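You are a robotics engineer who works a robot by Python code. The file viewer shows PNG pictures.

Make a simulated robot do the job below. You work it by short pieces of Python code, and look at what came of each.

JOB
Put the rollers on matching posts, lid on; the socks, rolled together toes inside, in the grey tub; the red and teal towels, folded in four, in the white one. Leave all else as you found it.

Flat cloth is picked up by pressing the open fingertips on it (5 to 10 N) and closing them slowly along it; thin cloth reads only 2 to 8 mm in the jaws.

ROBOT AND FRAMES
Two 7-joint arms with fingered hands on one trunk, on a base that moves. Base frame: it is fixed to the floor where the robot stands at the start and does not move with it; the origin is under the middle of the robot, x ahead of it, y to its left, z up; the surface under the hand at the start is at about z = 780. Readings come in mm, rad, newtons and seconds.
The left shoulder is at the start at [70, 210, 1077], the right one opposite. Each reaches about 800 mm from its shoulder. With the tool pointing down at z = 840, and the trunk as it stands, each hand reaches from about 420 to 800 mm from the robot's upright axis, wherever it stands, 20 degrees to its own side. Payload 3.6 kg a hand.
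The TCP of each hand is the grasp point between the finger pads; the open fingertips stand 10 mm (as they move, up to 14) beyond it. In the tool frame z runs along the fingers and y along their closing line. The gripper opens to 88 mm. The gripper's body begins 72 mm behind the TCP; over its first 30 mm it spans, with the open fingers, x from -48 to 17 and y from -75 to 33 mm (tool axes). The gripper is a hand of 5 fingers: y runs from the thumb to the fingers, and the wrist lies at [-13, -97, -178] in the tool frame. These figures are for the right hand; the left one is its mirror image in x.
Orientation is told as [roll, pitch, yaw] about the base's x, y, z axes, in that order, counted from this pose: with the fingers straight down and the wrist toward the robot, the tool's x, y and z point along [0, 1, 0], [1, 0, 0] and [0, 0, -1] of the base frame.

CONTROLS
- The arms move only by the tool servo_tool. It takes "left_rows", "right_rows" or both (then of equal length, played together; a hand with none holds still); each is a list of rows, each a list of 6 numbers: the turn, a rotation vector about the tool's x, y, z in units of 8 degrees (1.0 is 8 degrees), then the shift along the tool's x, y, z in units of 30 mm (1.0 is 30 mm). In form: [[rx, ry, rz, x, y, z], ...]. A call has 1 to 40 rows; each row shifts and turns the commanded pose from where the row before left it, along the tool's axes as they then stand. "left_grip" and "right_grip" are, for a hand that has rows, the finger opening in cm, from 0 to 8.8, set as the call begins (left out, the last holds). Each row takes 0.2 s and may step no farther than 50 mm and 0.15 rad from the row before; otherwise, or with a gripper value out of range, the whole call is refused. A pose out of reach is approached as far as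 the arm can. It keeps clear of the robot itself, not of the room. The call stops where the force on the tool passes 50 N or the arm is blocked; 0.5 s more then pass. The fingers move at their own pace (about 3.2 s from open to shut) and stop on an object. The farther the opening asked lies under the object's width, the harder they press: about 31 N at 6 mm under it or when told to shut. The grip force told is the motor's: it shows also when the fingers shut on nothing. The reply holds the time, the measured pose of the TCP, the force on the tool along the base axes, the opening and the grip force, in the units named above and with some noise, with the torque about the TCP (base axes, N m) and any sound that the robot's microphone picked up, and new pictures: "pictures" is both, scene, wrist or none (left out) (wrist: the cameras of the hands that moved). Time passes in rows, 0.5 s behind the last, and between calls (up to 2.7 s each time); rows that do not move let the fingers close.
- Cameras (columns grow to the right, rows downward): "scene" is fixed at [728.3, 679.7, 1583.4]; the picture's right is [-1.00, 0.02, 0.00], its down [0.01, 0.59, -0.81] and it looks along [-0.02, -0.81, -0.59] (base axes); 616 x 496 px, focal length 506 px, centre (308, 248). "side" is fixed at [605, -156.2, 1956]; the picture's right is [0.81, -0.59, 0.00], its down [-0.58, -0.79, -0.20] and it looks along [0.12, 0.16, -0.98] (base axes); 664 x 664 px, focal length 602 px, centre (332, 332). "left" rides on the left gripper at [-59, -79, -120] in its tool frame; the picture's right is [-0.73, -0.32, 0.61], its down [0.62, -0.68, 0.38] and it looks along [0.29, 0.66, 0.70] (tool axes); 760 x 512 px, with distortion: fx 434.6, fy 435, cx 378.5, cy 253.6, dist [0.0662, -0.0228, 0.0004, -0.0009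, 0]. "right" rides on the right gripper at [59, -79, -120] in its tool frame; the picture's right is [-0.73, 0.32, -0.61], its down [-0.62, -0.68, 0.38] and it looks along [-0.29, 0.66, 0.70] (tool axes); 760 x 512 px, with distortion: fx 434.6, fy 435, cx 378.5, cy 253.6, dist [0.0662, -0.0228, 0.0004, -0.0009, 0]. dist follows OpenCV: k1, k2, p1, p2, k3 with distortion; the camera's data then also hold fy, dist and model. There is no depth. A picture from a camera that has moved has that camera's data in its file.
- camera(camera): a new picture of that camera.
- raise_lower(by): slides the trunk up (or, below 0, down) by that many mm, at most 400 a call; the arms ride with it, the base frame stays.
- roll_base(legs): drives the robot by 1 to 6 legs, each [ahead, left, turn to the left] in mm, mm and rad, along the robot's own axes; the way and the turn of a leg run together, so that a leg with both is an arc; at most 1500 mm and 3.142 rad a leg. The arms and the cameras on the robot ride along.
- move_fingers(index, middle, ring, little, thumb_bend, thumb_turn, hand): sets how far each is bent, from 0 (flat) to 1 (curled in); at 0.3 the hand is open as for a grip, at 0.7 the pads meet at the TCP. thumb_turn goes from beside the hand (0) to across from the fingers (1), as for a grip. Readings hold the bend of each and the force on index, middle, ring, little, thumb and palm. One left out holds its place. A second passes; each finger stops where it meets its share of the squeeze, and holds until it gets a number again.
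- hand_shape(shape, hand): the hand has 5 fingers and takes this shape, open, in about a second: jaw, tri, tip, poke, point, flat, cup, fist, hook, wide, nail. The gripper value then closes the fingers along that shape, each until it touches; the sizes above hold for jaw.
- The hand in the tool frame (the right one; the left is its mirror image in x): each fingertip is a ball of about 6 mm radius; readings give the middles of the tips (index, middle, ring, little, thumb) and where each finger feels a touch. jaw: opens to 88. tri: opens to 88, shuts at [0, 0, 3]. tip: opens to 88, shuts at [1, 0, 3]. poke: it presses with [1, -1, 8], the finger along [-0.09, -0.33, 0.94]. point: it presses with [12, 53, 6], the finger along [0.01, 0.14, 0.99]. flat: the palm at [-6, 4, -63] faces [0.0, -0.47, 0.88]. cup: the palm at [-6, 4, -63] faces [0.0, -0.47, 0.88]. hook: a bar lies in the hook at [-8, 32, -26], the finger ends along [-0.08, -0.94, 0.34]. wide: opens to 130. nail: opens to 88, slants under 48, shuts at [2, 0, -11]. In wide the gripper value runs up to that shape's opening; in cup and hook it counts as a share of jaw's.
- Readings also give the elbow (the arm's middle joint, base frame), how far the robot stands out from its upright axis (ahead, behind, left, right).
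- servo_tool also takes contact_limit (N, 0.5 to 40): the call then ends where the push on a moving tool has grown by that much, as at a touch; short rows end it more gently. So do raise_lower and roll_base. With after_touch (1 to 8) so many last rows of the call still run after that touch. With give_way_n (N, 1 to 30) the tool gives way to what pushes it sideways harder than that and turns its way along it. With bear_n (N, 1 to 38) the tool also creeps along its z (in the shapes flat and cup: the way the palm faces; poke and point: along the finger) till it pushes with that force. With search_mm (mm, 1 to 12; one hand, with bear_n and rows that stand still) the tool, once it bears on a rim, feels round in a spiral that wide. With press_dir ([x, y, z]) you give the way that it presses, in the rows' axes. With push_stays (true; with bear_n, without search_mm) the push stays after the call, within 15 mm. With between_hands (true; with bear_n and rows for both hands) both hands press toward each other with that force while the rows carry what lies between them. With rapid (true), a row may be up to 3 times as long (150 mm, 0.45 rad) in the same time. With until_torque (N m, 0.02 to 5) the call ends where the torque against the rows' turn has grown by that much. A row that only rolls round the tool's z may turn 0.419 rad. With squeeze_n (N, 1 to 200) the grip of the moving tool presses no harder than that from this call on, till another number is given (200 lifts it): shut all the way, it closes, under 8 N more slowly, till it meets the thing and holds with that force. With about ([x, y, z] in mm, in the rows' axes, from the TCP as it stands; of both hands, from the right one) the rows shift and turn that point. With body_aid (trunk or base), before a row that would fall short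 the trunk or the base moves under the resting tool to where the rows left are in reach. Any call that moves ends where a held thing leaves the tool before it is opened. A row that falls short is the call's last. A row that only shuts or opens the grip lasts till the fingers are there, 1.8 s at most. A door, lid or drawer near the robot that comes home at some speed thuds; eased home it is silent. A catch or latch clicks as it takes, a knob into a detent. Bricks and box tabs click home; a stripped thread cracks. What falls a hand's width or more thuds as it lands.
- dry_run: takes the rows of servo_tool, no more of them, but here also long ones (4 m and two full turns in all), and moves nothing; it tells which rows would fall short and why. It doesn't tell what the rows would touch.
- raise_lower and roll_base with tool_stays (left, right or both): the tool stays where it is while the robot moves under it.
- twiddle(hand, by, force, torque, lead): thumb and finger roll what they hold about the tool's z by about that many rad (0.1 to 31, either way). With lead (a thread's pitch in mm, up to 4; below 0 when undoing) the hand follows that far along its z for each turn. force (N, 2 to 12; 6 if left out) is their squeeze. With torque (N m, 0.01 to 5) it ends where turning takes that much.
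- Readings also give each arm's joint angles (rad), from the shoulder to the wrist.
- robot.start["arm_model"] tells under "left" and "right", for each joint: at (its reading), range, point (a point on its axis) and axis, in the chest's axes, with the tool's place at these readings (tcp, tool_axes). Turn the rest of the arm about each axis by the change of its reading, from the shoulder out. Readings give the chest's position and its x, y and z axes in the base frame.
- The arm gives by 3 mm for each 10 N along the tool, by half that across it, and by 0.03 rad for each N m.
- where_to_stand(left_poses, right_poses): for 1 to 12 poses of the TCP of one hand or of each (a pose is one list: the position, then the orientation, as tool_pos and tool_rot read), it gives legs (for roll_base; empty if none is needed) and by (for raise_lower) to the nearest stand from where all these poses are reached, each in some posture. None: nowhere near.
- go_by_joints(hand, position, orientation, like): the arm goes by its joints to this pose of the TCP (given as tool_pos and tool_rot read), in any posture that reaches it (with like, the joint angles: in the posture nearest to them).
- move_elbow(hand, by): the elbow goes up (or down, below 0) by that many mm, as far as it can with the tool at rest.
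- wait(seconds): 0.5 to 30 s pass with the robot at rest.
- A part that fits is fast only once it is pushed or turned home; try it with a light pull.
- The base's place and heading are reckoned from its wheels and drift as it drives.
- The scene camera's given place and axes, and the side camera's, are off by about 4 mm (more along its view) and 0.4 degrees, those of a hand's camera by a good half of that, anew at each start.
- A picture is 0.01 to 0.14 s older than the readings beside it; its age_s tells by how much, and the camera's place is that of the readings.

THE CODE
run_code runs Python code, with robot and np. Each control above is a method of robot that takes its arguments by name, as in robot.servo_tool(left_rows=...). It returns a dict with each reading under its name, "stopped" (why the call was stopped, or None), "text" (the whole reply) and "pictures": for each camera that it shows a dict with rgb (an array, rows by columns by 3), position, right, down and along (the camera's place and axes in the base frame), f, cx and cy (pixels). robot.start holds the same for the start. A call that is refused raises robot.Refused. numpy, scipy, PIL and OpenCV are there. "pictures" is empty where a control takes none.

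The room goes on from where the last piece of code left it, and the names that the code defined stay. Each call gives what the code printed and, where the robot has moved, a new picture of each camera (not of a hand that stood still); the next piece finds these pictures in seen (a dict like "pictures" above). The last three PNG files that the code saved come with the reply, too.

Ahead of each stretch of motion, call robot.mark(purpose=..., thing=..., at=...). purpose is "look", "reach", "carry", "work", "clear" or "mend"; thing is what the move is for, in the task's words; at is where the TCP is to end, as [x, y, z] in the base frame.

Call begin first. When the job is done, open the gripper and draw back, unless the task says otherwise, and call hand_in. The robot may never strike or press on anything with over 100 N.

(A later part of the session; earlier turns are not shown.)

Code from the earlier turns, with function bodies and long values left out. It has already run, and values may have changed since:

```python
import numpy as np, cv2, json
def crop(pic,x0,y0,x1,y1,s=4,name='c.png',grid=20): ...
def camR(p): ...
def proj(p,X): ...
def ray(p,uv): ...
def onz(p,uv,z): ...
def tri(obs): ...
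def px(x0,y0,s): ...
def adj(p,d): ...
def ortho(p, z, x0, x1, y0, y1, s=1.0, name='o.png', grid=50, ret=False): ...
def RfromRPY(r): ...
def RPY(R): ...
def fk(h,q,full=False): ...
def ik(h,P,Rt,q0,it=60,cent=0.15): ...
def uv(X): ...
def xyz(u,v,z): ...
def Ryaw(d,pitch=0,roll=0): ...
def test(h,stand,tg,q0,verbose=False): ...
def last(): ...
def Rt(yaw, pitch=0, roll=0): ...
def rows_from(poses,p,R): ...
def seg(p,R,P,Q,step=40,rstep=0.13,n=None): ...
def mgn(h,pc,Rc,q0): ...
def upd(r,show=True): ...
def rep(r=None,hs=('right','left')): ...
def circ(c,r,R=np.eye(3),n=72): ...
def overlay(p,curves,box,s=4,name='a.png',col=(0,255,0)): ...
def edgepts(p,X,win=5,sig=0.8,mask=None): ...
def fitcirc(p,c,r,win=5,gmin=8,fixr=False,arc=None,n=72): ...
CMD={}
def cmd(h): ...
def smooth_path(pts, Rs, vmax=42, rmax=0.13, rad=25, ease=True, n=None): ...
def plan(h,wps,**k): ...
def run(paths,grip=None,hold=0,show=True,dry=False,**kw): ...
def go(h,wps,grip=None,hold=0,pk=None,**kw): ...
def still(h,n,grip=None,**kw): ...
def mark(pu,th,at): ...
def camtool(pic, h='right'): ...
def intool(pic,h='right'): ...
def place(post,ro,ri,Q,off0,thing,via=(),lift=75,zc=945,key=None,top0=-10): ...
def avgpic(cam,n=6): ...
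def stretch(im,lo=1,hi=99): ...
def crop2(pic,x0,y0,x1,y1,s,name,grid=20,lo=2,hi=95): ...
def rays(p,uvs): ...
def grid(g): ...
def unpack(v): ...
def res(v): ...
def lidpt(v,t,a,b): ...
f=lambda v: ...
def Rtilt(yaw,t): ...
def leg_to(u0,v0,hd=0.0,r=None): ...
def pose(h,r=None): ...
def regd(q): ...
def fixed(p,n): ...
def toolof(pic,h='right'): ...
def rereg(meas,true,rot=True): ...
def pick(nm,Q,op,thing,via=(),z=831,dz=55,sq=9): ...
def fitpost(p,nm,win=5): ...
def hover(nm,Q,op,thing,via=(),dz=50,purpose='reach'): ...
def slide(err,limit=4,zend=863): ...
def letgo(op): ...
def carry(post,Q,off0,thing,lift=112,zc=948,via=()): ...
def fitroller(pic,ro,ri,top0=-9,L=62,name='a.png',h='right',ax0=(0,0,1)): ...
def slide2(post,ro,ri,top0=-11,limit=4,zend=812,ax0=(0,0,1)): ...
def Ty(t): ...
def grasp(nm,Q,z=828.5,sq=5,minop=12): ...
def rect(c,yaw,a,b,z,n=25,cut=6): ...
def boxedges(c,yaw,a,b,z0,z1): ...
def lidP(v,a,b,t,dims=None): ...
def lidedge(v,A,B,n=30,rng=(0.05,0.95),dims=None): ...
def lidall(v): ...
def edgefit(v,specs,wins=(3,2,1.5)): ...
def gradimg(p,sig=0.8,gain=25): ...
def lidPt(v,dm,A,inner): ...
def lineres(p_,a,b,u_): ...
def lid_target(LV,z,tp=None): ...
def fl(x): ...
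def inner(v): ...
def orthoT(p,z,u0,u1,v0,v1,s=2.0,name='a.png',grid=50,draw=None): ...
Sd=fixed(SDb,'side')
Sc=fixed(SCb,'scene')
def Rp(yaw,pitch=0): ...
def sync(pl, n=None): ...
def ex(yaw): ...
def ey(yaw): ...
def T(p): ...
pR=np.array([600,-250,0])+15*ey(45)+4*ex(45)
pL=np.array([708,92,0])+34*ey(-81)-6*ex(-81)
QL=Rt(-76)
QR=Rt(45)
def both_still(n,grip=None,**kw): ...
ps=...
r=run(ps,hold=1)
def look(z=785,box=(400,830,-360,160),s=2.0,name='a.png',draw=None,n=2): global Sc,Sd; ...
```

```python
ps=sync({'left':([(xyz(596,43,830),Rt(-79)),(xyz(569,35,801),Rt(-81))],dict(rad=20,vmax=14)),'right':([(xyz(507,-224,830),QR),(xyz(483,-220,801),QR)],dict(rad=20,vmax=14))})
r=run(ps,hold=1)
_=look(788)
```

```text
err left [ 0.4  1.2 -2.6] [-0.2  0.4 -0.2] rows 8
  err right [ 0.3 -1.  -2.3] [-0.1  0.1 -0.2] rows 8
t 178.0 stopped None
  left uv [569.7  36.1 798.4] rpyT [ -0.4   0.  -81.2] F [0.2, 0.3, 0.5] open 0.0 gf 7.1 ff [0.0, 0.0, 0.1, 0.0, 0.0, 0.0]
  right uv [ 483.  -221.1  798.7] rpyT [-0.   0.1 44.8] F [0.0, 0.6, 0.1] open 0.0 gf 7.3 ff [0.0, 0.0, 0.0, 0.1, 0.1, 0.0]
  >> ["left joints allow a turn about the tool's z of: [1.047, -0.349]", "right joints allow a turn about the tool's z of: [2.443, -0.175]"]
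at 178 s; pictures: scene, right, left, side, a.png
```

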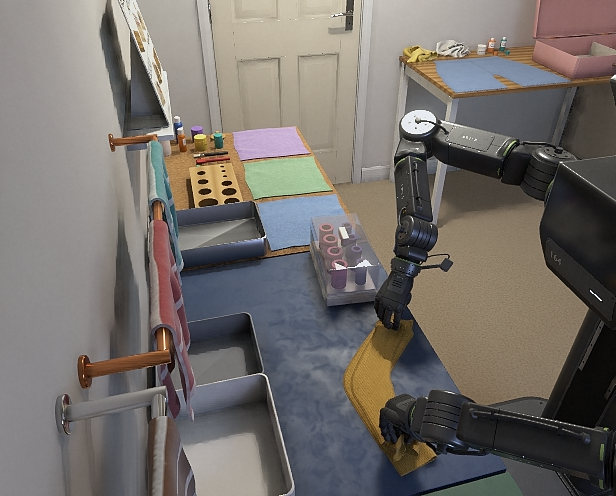

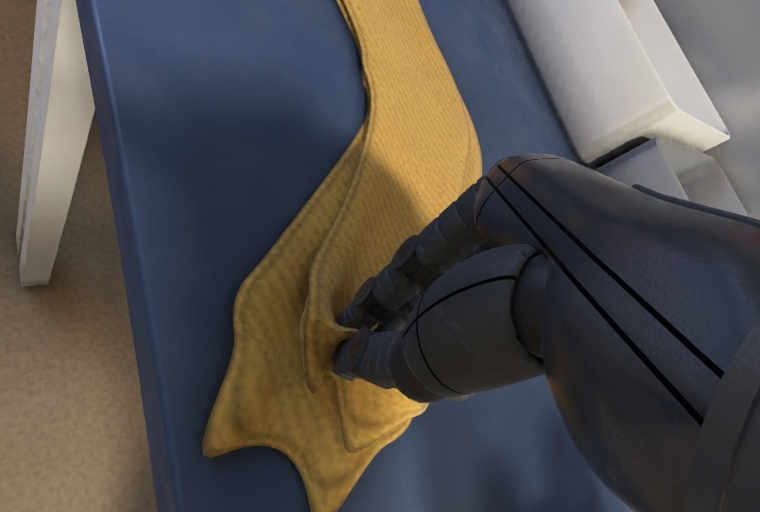

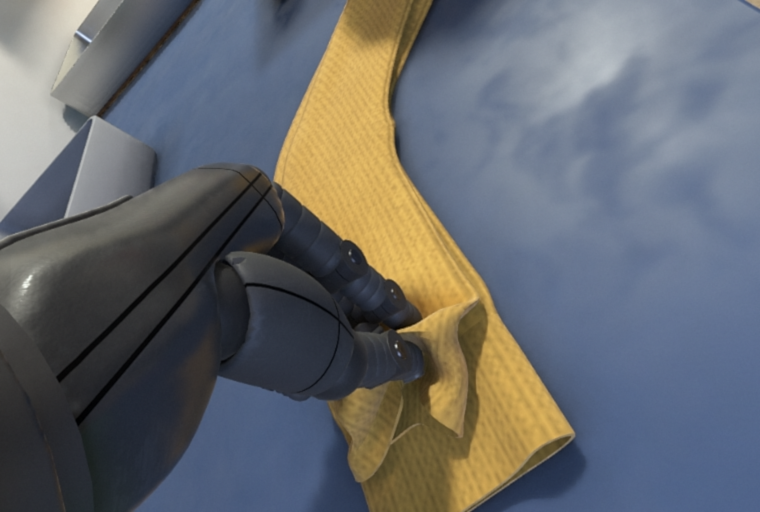

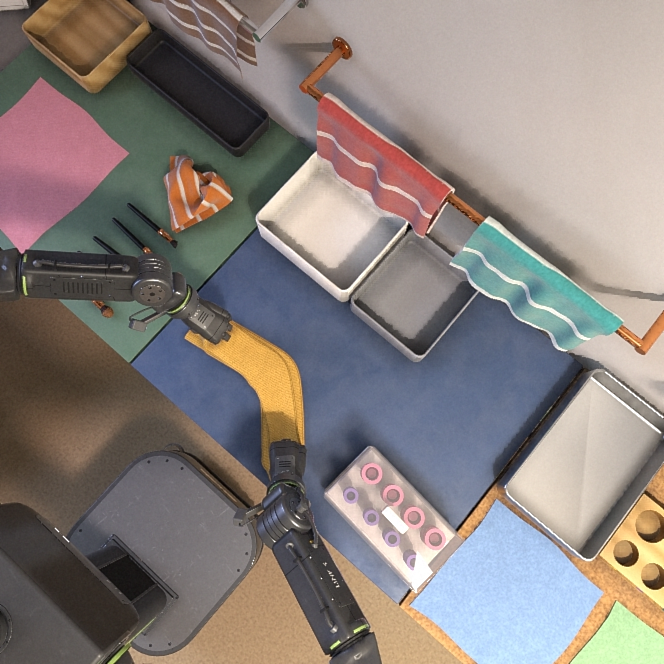

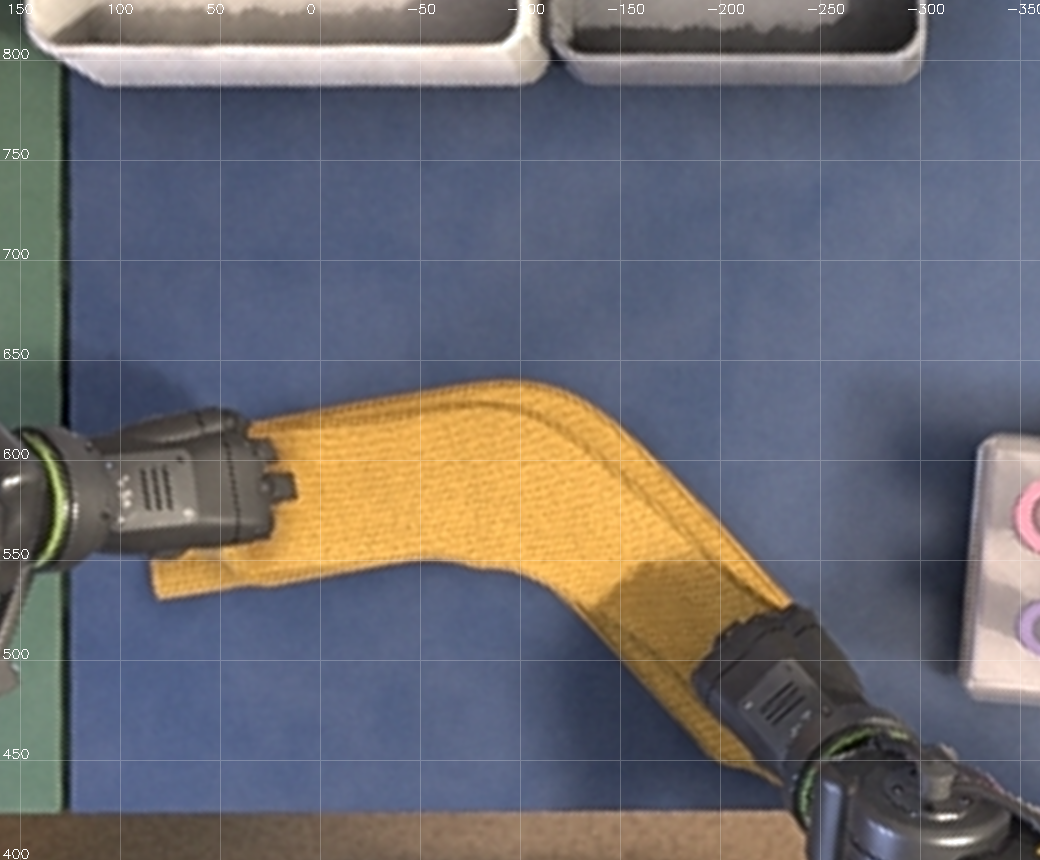

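```python
CMD.clear(); mark('clear','socks',xyz(465,-238,850))
ps={}
for h in ('left','right'):
    a,Q=cmd(h); ps[h]=[(a-Q[:,1]*24*min(1,k/8)+[0,0,0.5],Q) for k in range(1,10)]
    b=ps[h][-1][0]; ps[h]+=[(b+[0,0,z],Q) for z in (10,30,50,60)]
r=run(ps,grip=48)
_=look(788)
```

```text
err left [-0.   0.2 -0.4] [0.1 0.  0. ] rows 13
  err right [-0.3  0.4 -0.1] [0. 0. 0.] rows 13
t 181.2 stopped None
  left uv [566.   60.  858.5] rpyT [ -0.4   0.1 -81.2] F [-0.8, -0.5, -0.3] open 47.2 gf 0.0 ff [0.1, 0.0, 0.1, 0.0, 0.1, 0.1]
  right uv [ 465.8 -237.5  859.1] rpyT [-0.   0.1 44.8] F [-0.2, 0.6, -0.4] open 47.2 gf 0.1 ff [0.0, 0.0, 0.0, 0.0, 0.0, 0.0]
  >> ["left joints allow a turn about the tool's z of: [0.873, -0.524]", "right joints allow a turn about the tool's z of: [2.618, -3.142]"]
at 181 s; pictures: scene, right, left, side, a.png
```

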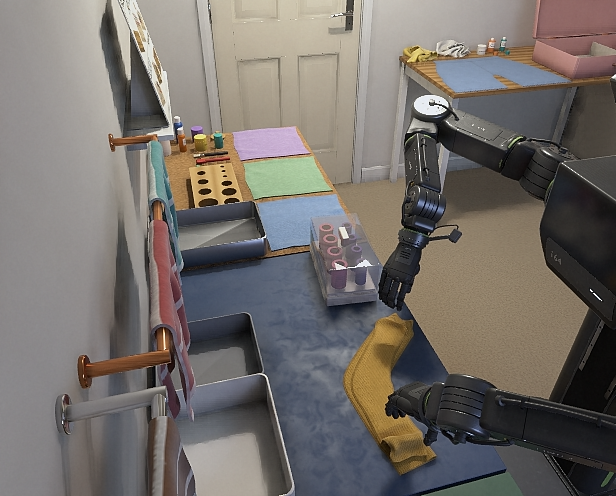

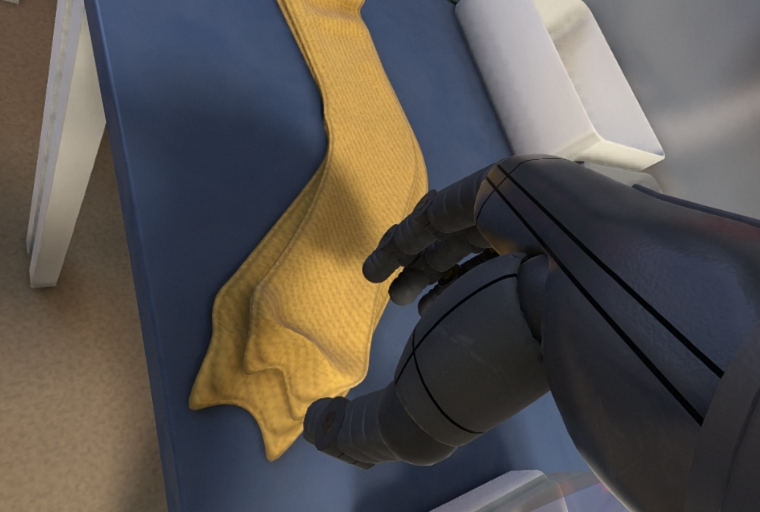

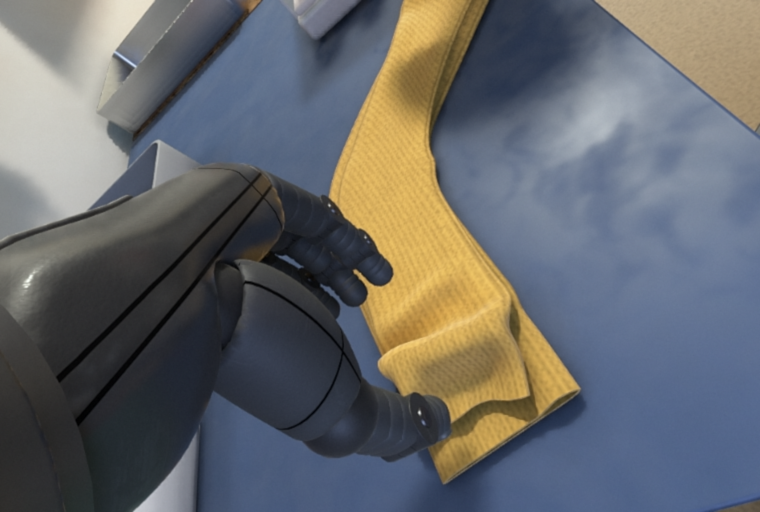

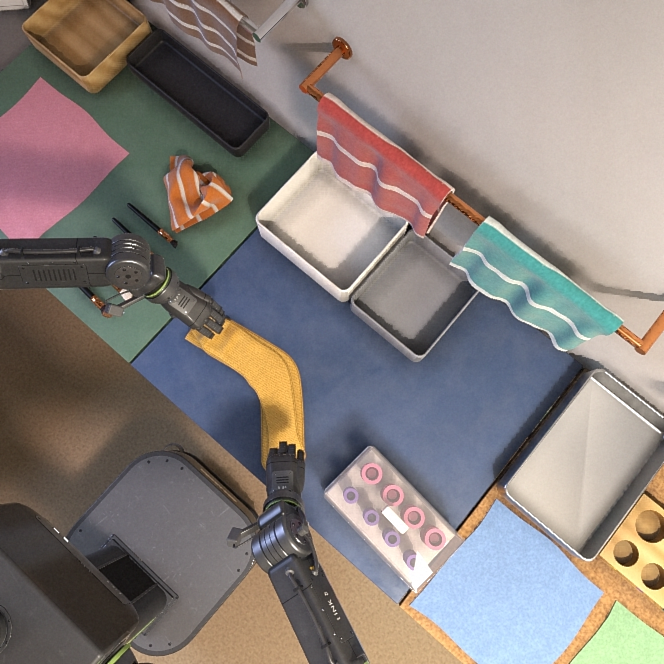

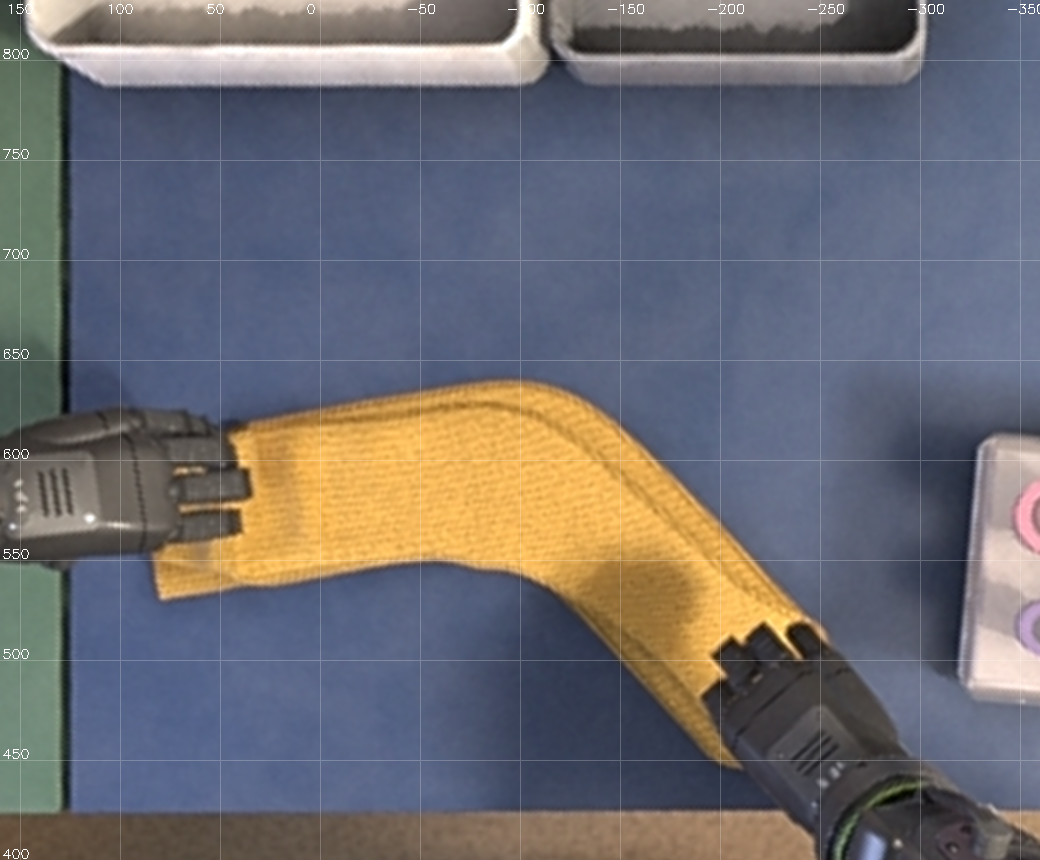

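```python
N0=np.array([458,-249,0.])+4*ex(45)
def S(s_,z,x=0): return T(N0+s_*ey(45)+x*ex(45)+[0,0,z])
mark('reach','toes of both socks',S(22,796))
ps=sync({'left':([(xyz(560,150,930),Rt(-70))],{}),'right':([(S(21,830),QR),(S(21,801),QR)],dict(vmax=20))})
r=run(ps,show=False)
r=still('right',7,bear_n=6)
a,Q=cmd('right'); mark('work','roll the socks from the toes',S(90,805))
r=run({'right':[(a+Q[:,1]*21*min(1,k/11),Q) for k in range(1,15)]},grip=0,bear_n=6,squeeze_n=7.5); print(r['right_fingertips'])
```

```text
err right [-0.3  0.5 -8.4] [0.  0.  0.2] rows 7
t 184.3 stopped None
  right uv [ 469.9 -230.7  792.6] rpyT [ 0.   0.  45.2] F [0.0, -0.2, 4.7] open 47.2 gf 0.0 ff [0.0, 0.1, 0.0, 0.0, 0.0, 0.1]
  >> ["right joints allow a turn about the tool's z of: [2.269, -0.349]"]
  err right [-0.5 -0.3  0.1] [0. 0. 0.] rows 14
t 187.3 stopped None
  right uv [ 484.1 -216.   792.7] rpyT [ 0.   0.  45.2] F [-1.7, -1.0, 5.3] open 0.0 gf 7.6 ff [0.1, 0.0, 0.1, 0.0, 0.0, 0.0]
  >> ["right joints allow a turn about the tool's z of: [2.443, -0.175]"]
[[5.0, 2.2, 2.9], [-8.8, 2.8, 3.3], [-22.7, -1.9, 0.5], [-35.7, -0.4, -10.1], [0.5, -10.3, 3.1]]
at 187 s; pictures: scene, right, left, side
```

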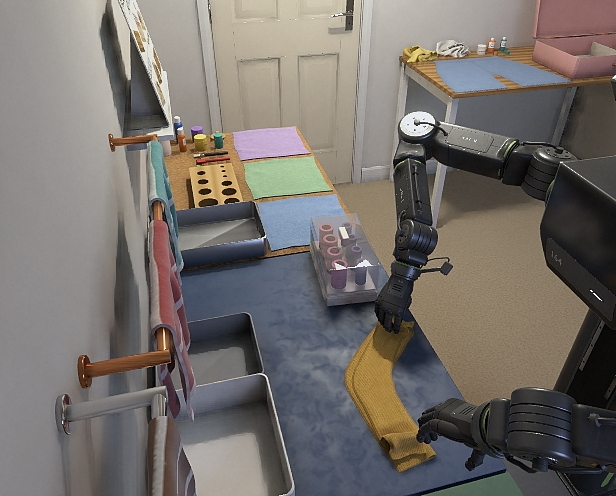

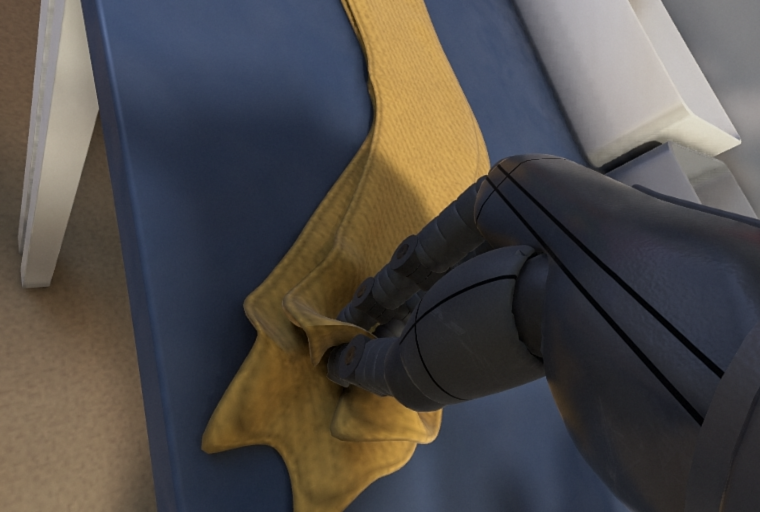

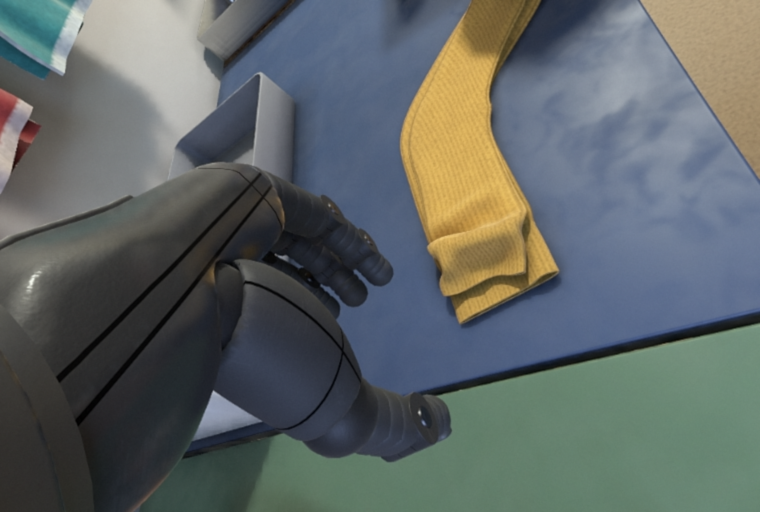

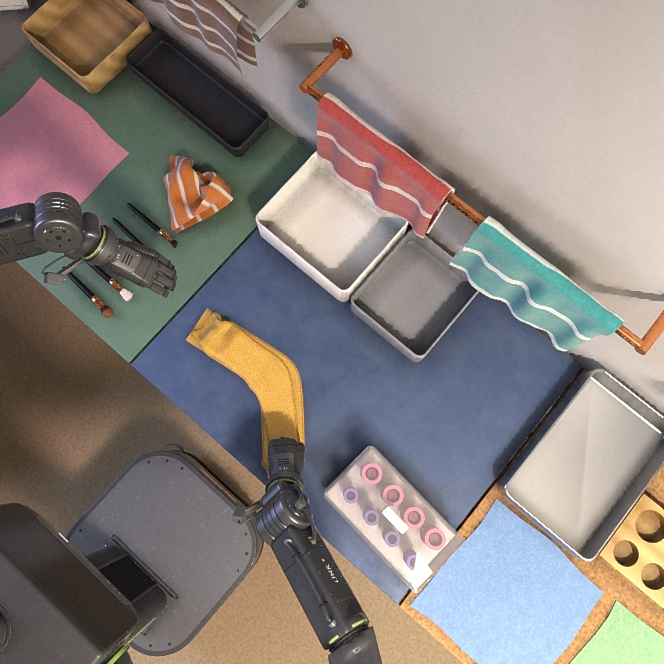

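```python
CMD.clear(); a,Q=cmd('right')
r=go('right',[(a+[0,0,16],Q)],pk=dict(vmax=8),pictures='both')
crop2(r['pictures']['right'],180,200,480,512,3,'a.png',20,1,99)
crop2(r['pictures']['scene'],340,280,440,380,8,'b.png',20,1,99)
```

```text
err right [ 0.3  0.  -2.4] [-0.1  0.1  0. ] rows 4
t 188.9 stopped None
  right uv [ 484.4 -216.1  806.3] rpyT [ 0.   0.2 45.2] F [-0.2, 0.4, -0.5] open 0.0 gf 7.9 ff [0.0, 0.0, 0.0, 0.1, 0.0, 0.0]
  >> ["right joints allow a turn about the tool's z of: [2.443, -0.175]"]
at 189 s; pictures: scene, right, side, a.png, b.png
```

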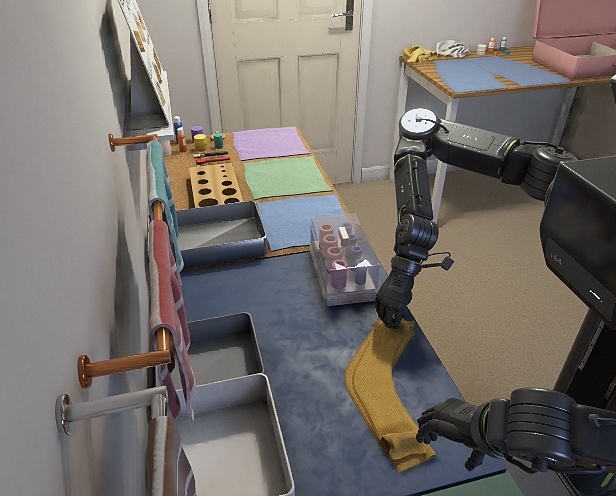

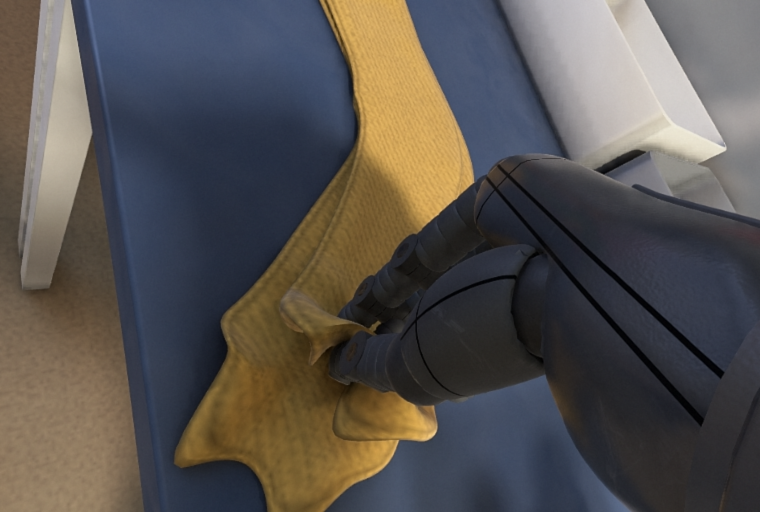

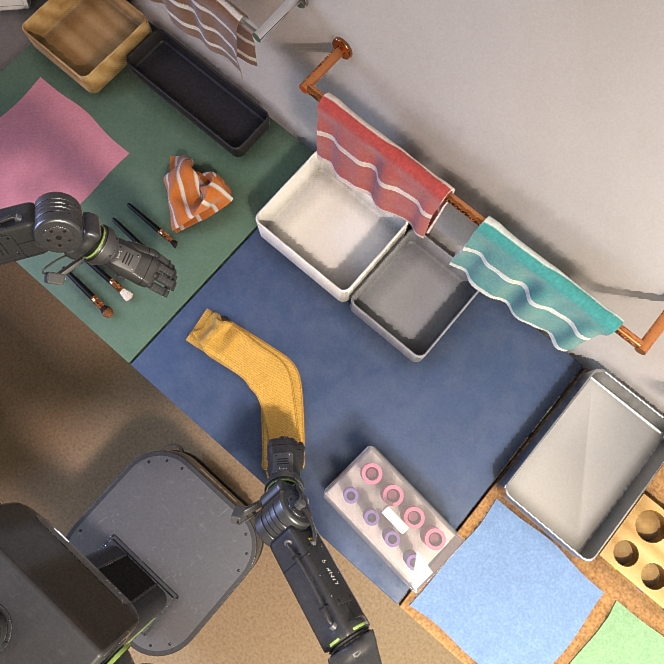

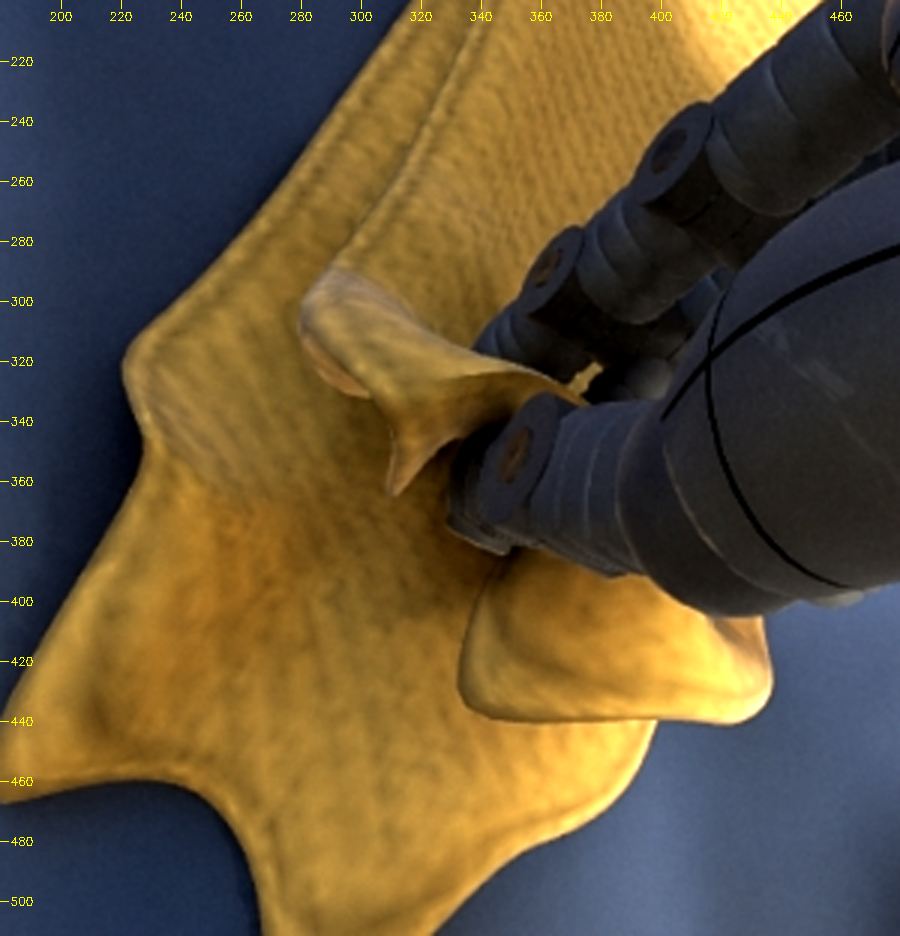

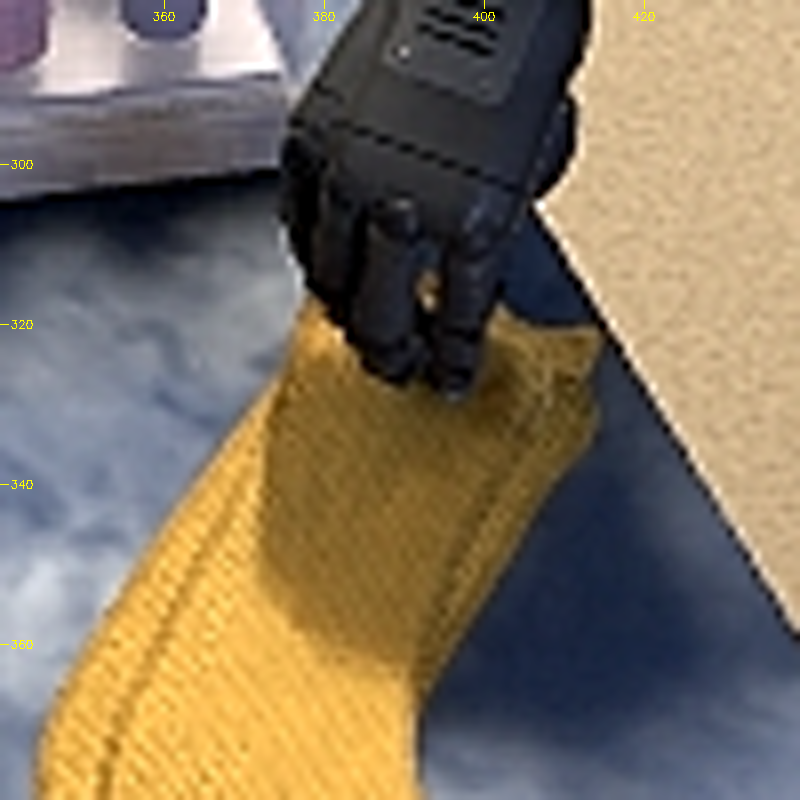

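```python
def Rs(pitch,yaw=45): return Rt(yaw,pitch)
r=go('right',[(S(54,815),Rs(12)),(S(68,802),Rs(25))],pk=dict(vmax=10,rmax=0.1,rad=8),show=False)
CMD.clear(); a,Q=cmd('right')
ps=[(a-Q[:,1]*14*min(1,k/5),Q) for k in range(1,7)]; b=ps[-1][0]
ps+=smooth_path([b,b-Q[:,2]*30+[0,0,5],S(30,850)],[Q,Q,Rs(-3)],vmax=22,rad=15)
r=run({'right':ps},grip=30,pictures='both')
crop2(r['pictures']['right'],150,200,450,512,3,'a.png',20,1,99)
crop2(r['pictures']['scene'],340,280,440,380,8,'b.png',20,1,99)
_=orthoT(fixed(r['pictures']['right'],'right'),782,410,600,-310,-130,5,'c.png',grid=20)
```

```text
err right [ 0.5 -0.4 -0. ] [-0.1 -0.1  0.2] rows 13
t 194.5 stopped None
  right uv [ 476.7 -225.5  850. ] rpyT [-0.1 -3.  45.2] F [0.0, 0.4, 0.0] open 30.0 gf 0.1 ff [0.0, 0.0, 0.1, 0.1, 0.0, 0.0]
  >> ["right joints allow a turn about the tool's z of: [2.618, -3.142]"]
at 195 s; pictures: scene, right, side, a.png, b.png, c.png
```

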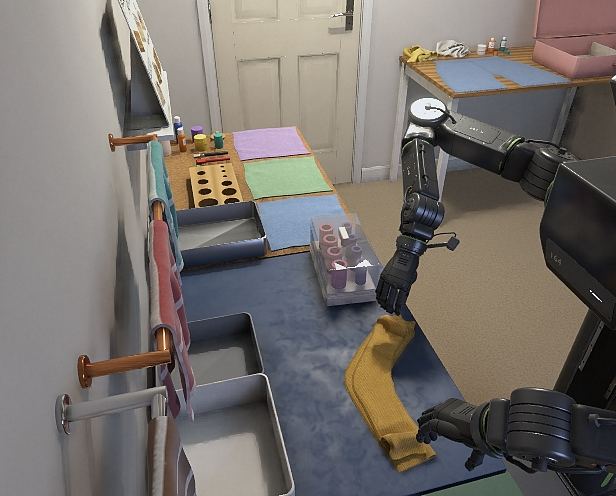

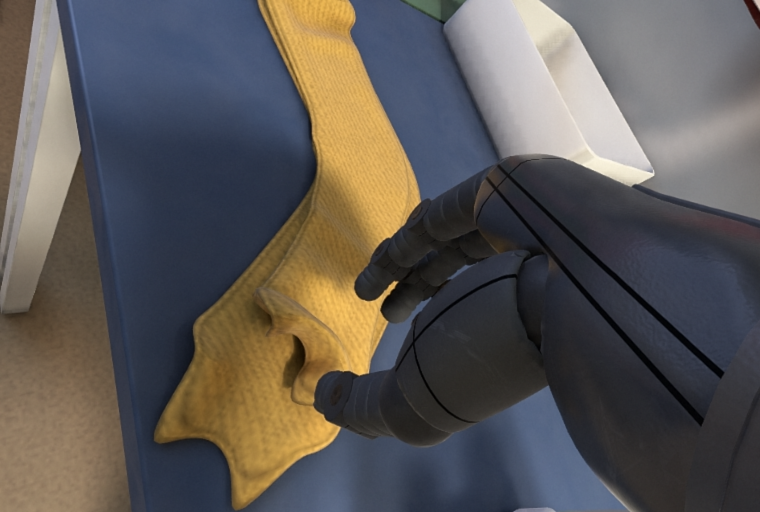

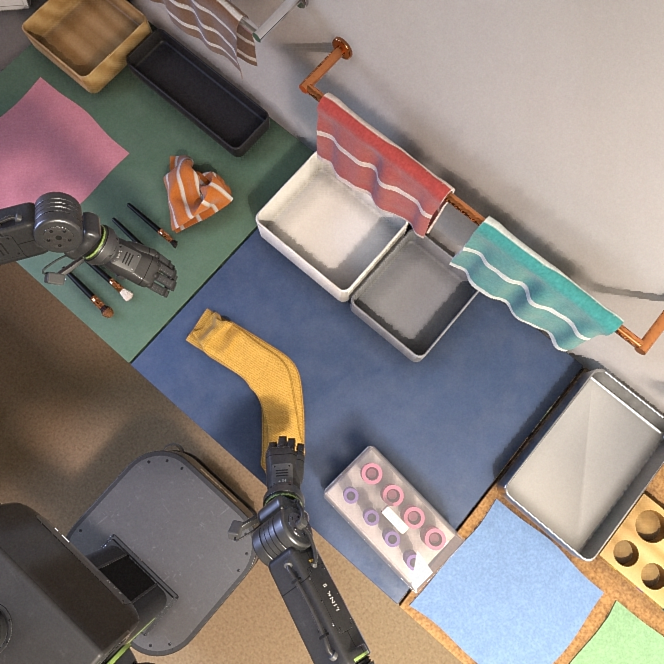

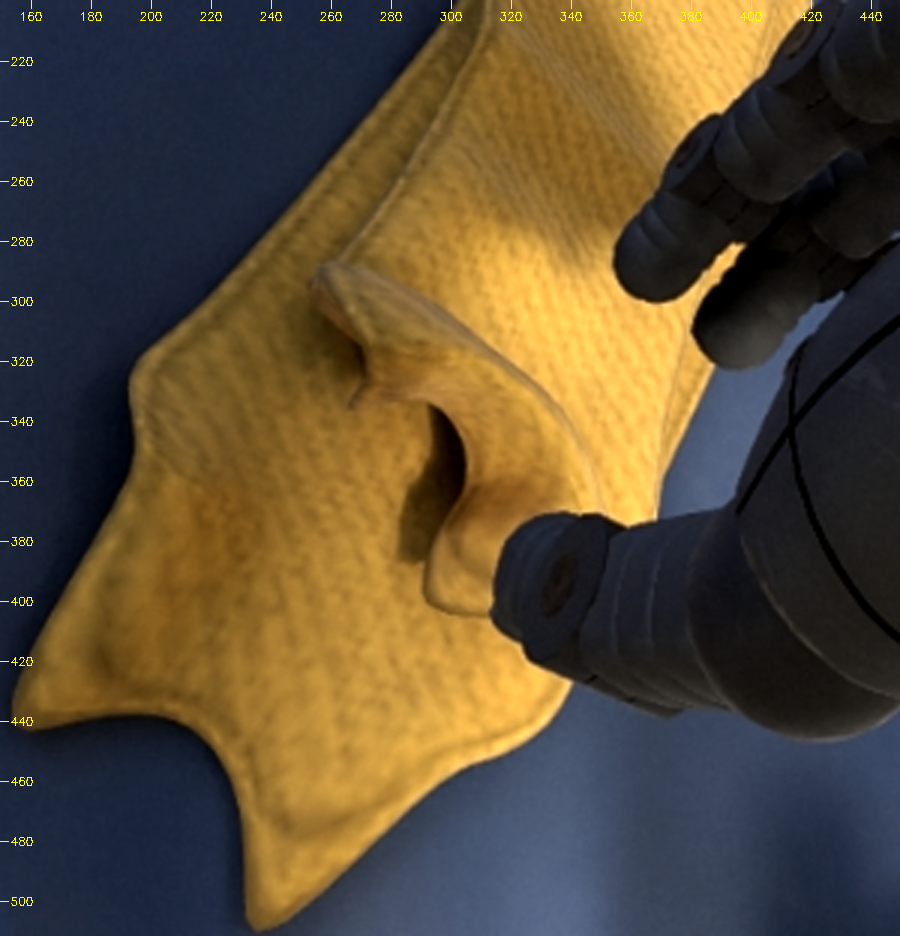

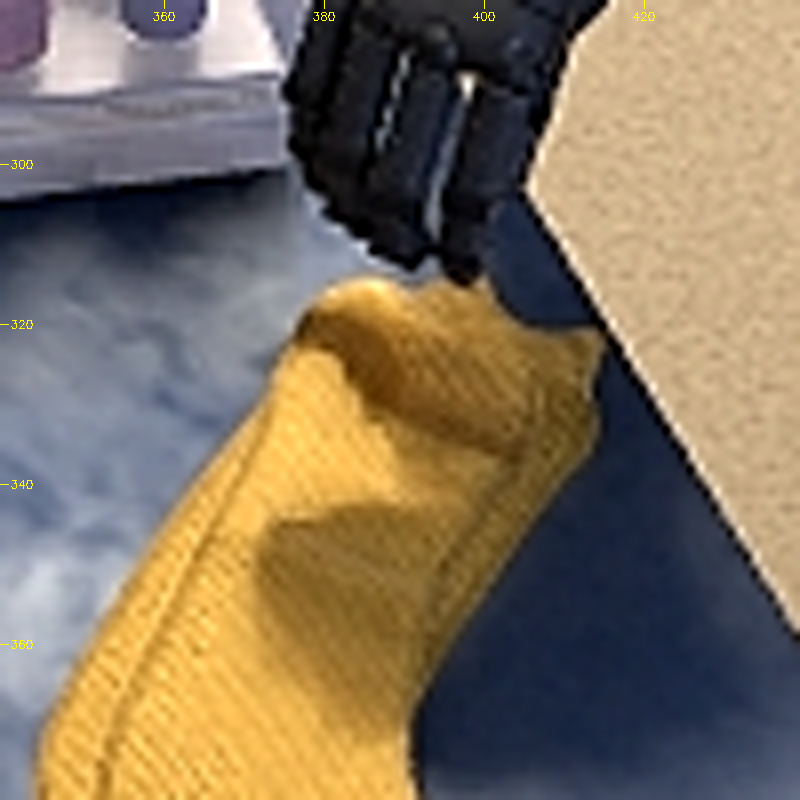

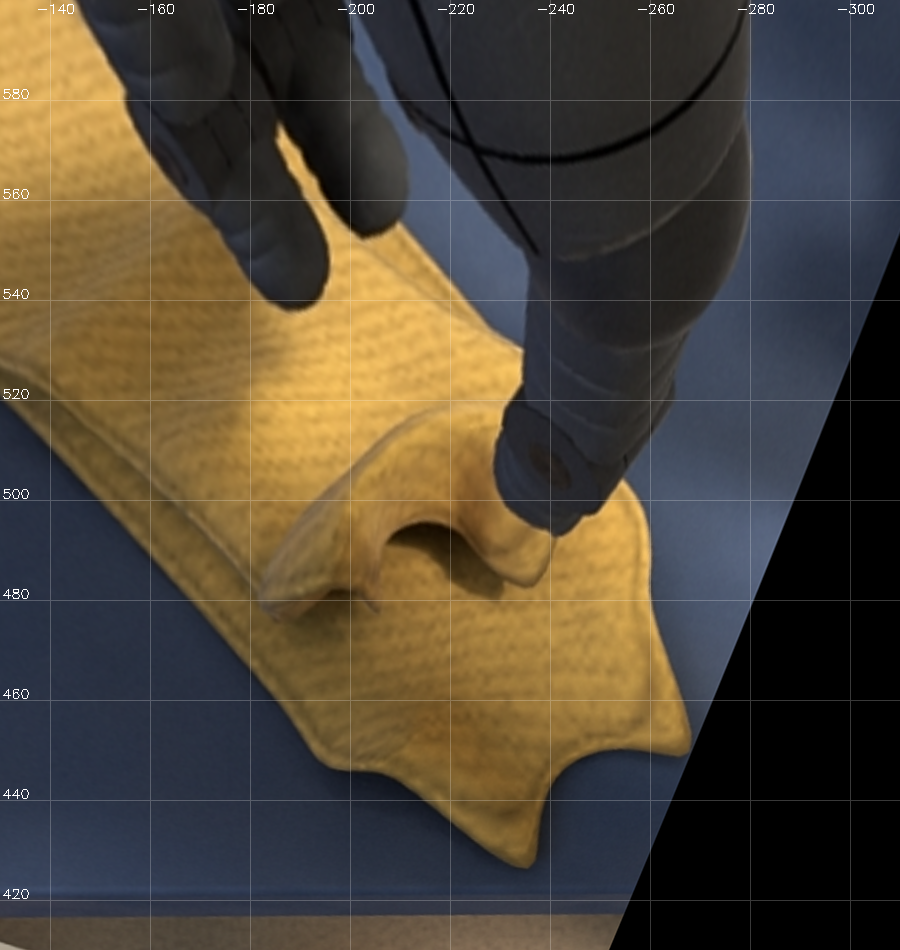

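```python
mark('reach','toe of the lower sock',S(22,792))
go('right',[(S(22,815),Rs(-3)),(S(22,799),Rs(-3))],grip=27,pk=dict(vmax=20),show=False)
r=still('right',7,bear_n=7); print(r['right_fingertips'])
r=still('right',8,grip=0,bear_n=7,squeeze_n=7.5); print(r['right_fingertips'])
CMD.clear(); a,Q=cmd('right'); mark('work','roll the socks from the toes',S(115,803))
r=go('right',[(a+[0,0,22]+4*Q[:,1],Q)],pk=dict(vmax=10),pictures='both')
crop2(r['pictures']['right'],180,200,480,512,3,'a.png',20,1,99)
```

```text
err right [ 0.6 -0.1 -6.7] [-0.  -0.2  0.2] rows 7
t 197.4 stopped None
  right uv [ 471.3 -230.9  792.3] rpyT [-0.2 -3.1 45.2] F [-1.1, -0.2, 5.0] open 28.1 gf 0.1 ff [0.0, 0.0, 0.0, 0.0, 0.0, 0.1]
  >> ["right joints allow a turn about the tool's z of: [1.92, -0.349]"]
[[4.4, 20.8, 3.3], [-9.2, 18.6, 3.4], [-22.7, 19.9, -0.1], [-35.7, 21.9, -9.4], [-0.2, -20.3, 2.2]]
  err right [-0.4  0.5 -0.4] [-0.1  0.1 -0. ] rows 8
t 201.0 stopped None
  right uv [ 471.  -230.3  791.9] rpyT [-0.2 -3.  45.2] F [-0.7, 0.2, 7.1] open 0.0 gf 7.3 ff [0.1, 0.0, 0.0, 0.0, 0.0, 0.0]
  >> ["right joints allow a turn about the tool's z of: [1.92, -0.349]"]
[[5.1, 2.7, 4.0], [-10.0, 3.0, 3.1], [-23.5, -1.1, 0.1], [-36.2, 0.1, -10.5], [-0.1, -7.2, 2.4]]
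  err right [ 0.4 -0.8 -2.8] [-0.   0.1 -0.1] rows 4
t 202.2 stopped None
  right uv [ 474.  -228.3  811.3] rpyT [-0.1 -2.9 45.2] F [-0.3, -0.3, -0.5] open 0.0 gf 8.1 ff [0.0, 0.1, 0.0, 0.0, 0.0, 0.0]
  >> ["right joints allow a turn about the tool's z of: [2.269, -0.175]"]
at 202 s; pictures: scene, right, side, a.png
```

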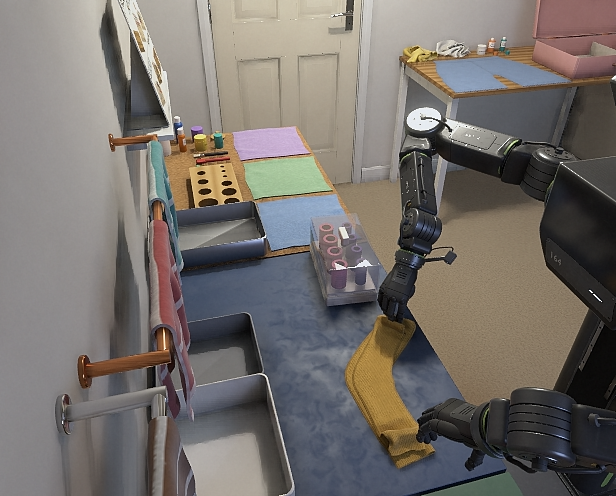

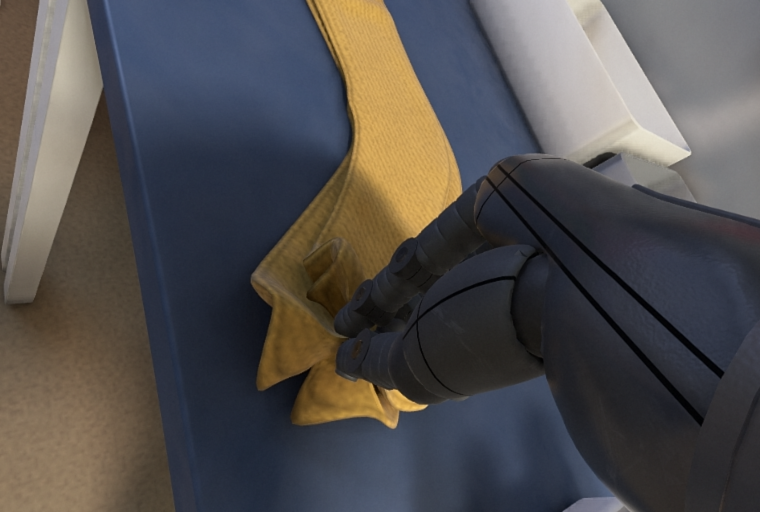

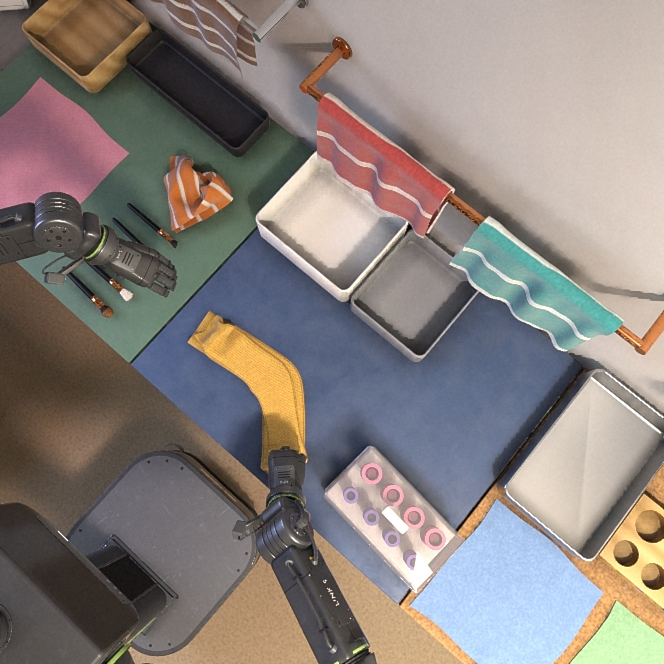

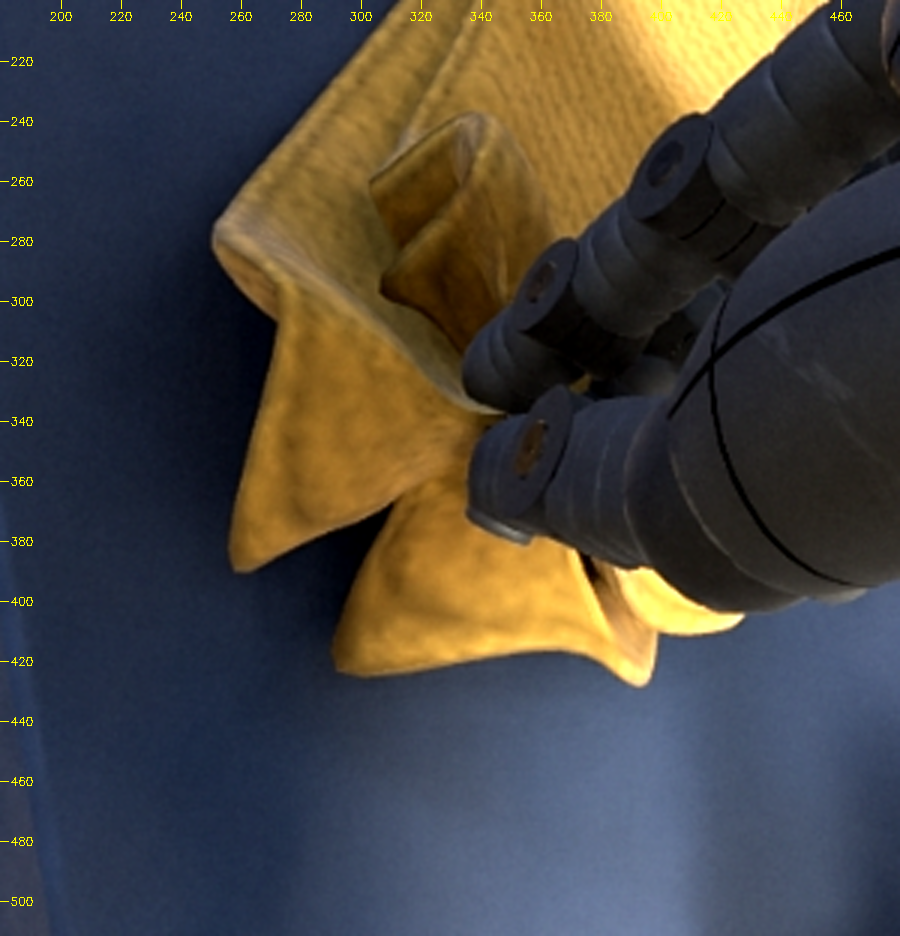

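```python
ps=plan('right',[(S(45,832),Rs(10)),(S(80,830),Rs(28)),(S(108,806),Rs(40))],vmax=12,rmax=0.1,rad=15)
print(run({'right':list(ps)},dry=True).split('\n')[0])
r=run({'right':ps},pictures='both')
crop2(r['pictures']['right'],180,150,520,512,3,'a.png',20,1,99)
crop2(r['pictures']['scene'],330,280,440,390,8,'b.png',20,1,99)
_=look(790,(410,650,-300,-60),4,'c.png')
```

```text
every row is in reach
  err right [ 0.3  0.  -2.3] [-0.1 -0.  -0.1] rows 10
t 204.8 stopped None
  right uv [ 531.8 -169.8  803.7] rpyT [-0.1 40.1 44.8] F [-0.6, 0.9, 0.4] open 0.0 gf 7.1 ff [0.0, 0.0, 0.1, 0.0, 0.0, 0.0]
  >> ["right joints allow a turn about the tool's z of: [1.222, -0.873]"]
at 205 s; pictures: scene, right, side, a.png, b.png, c.png
```

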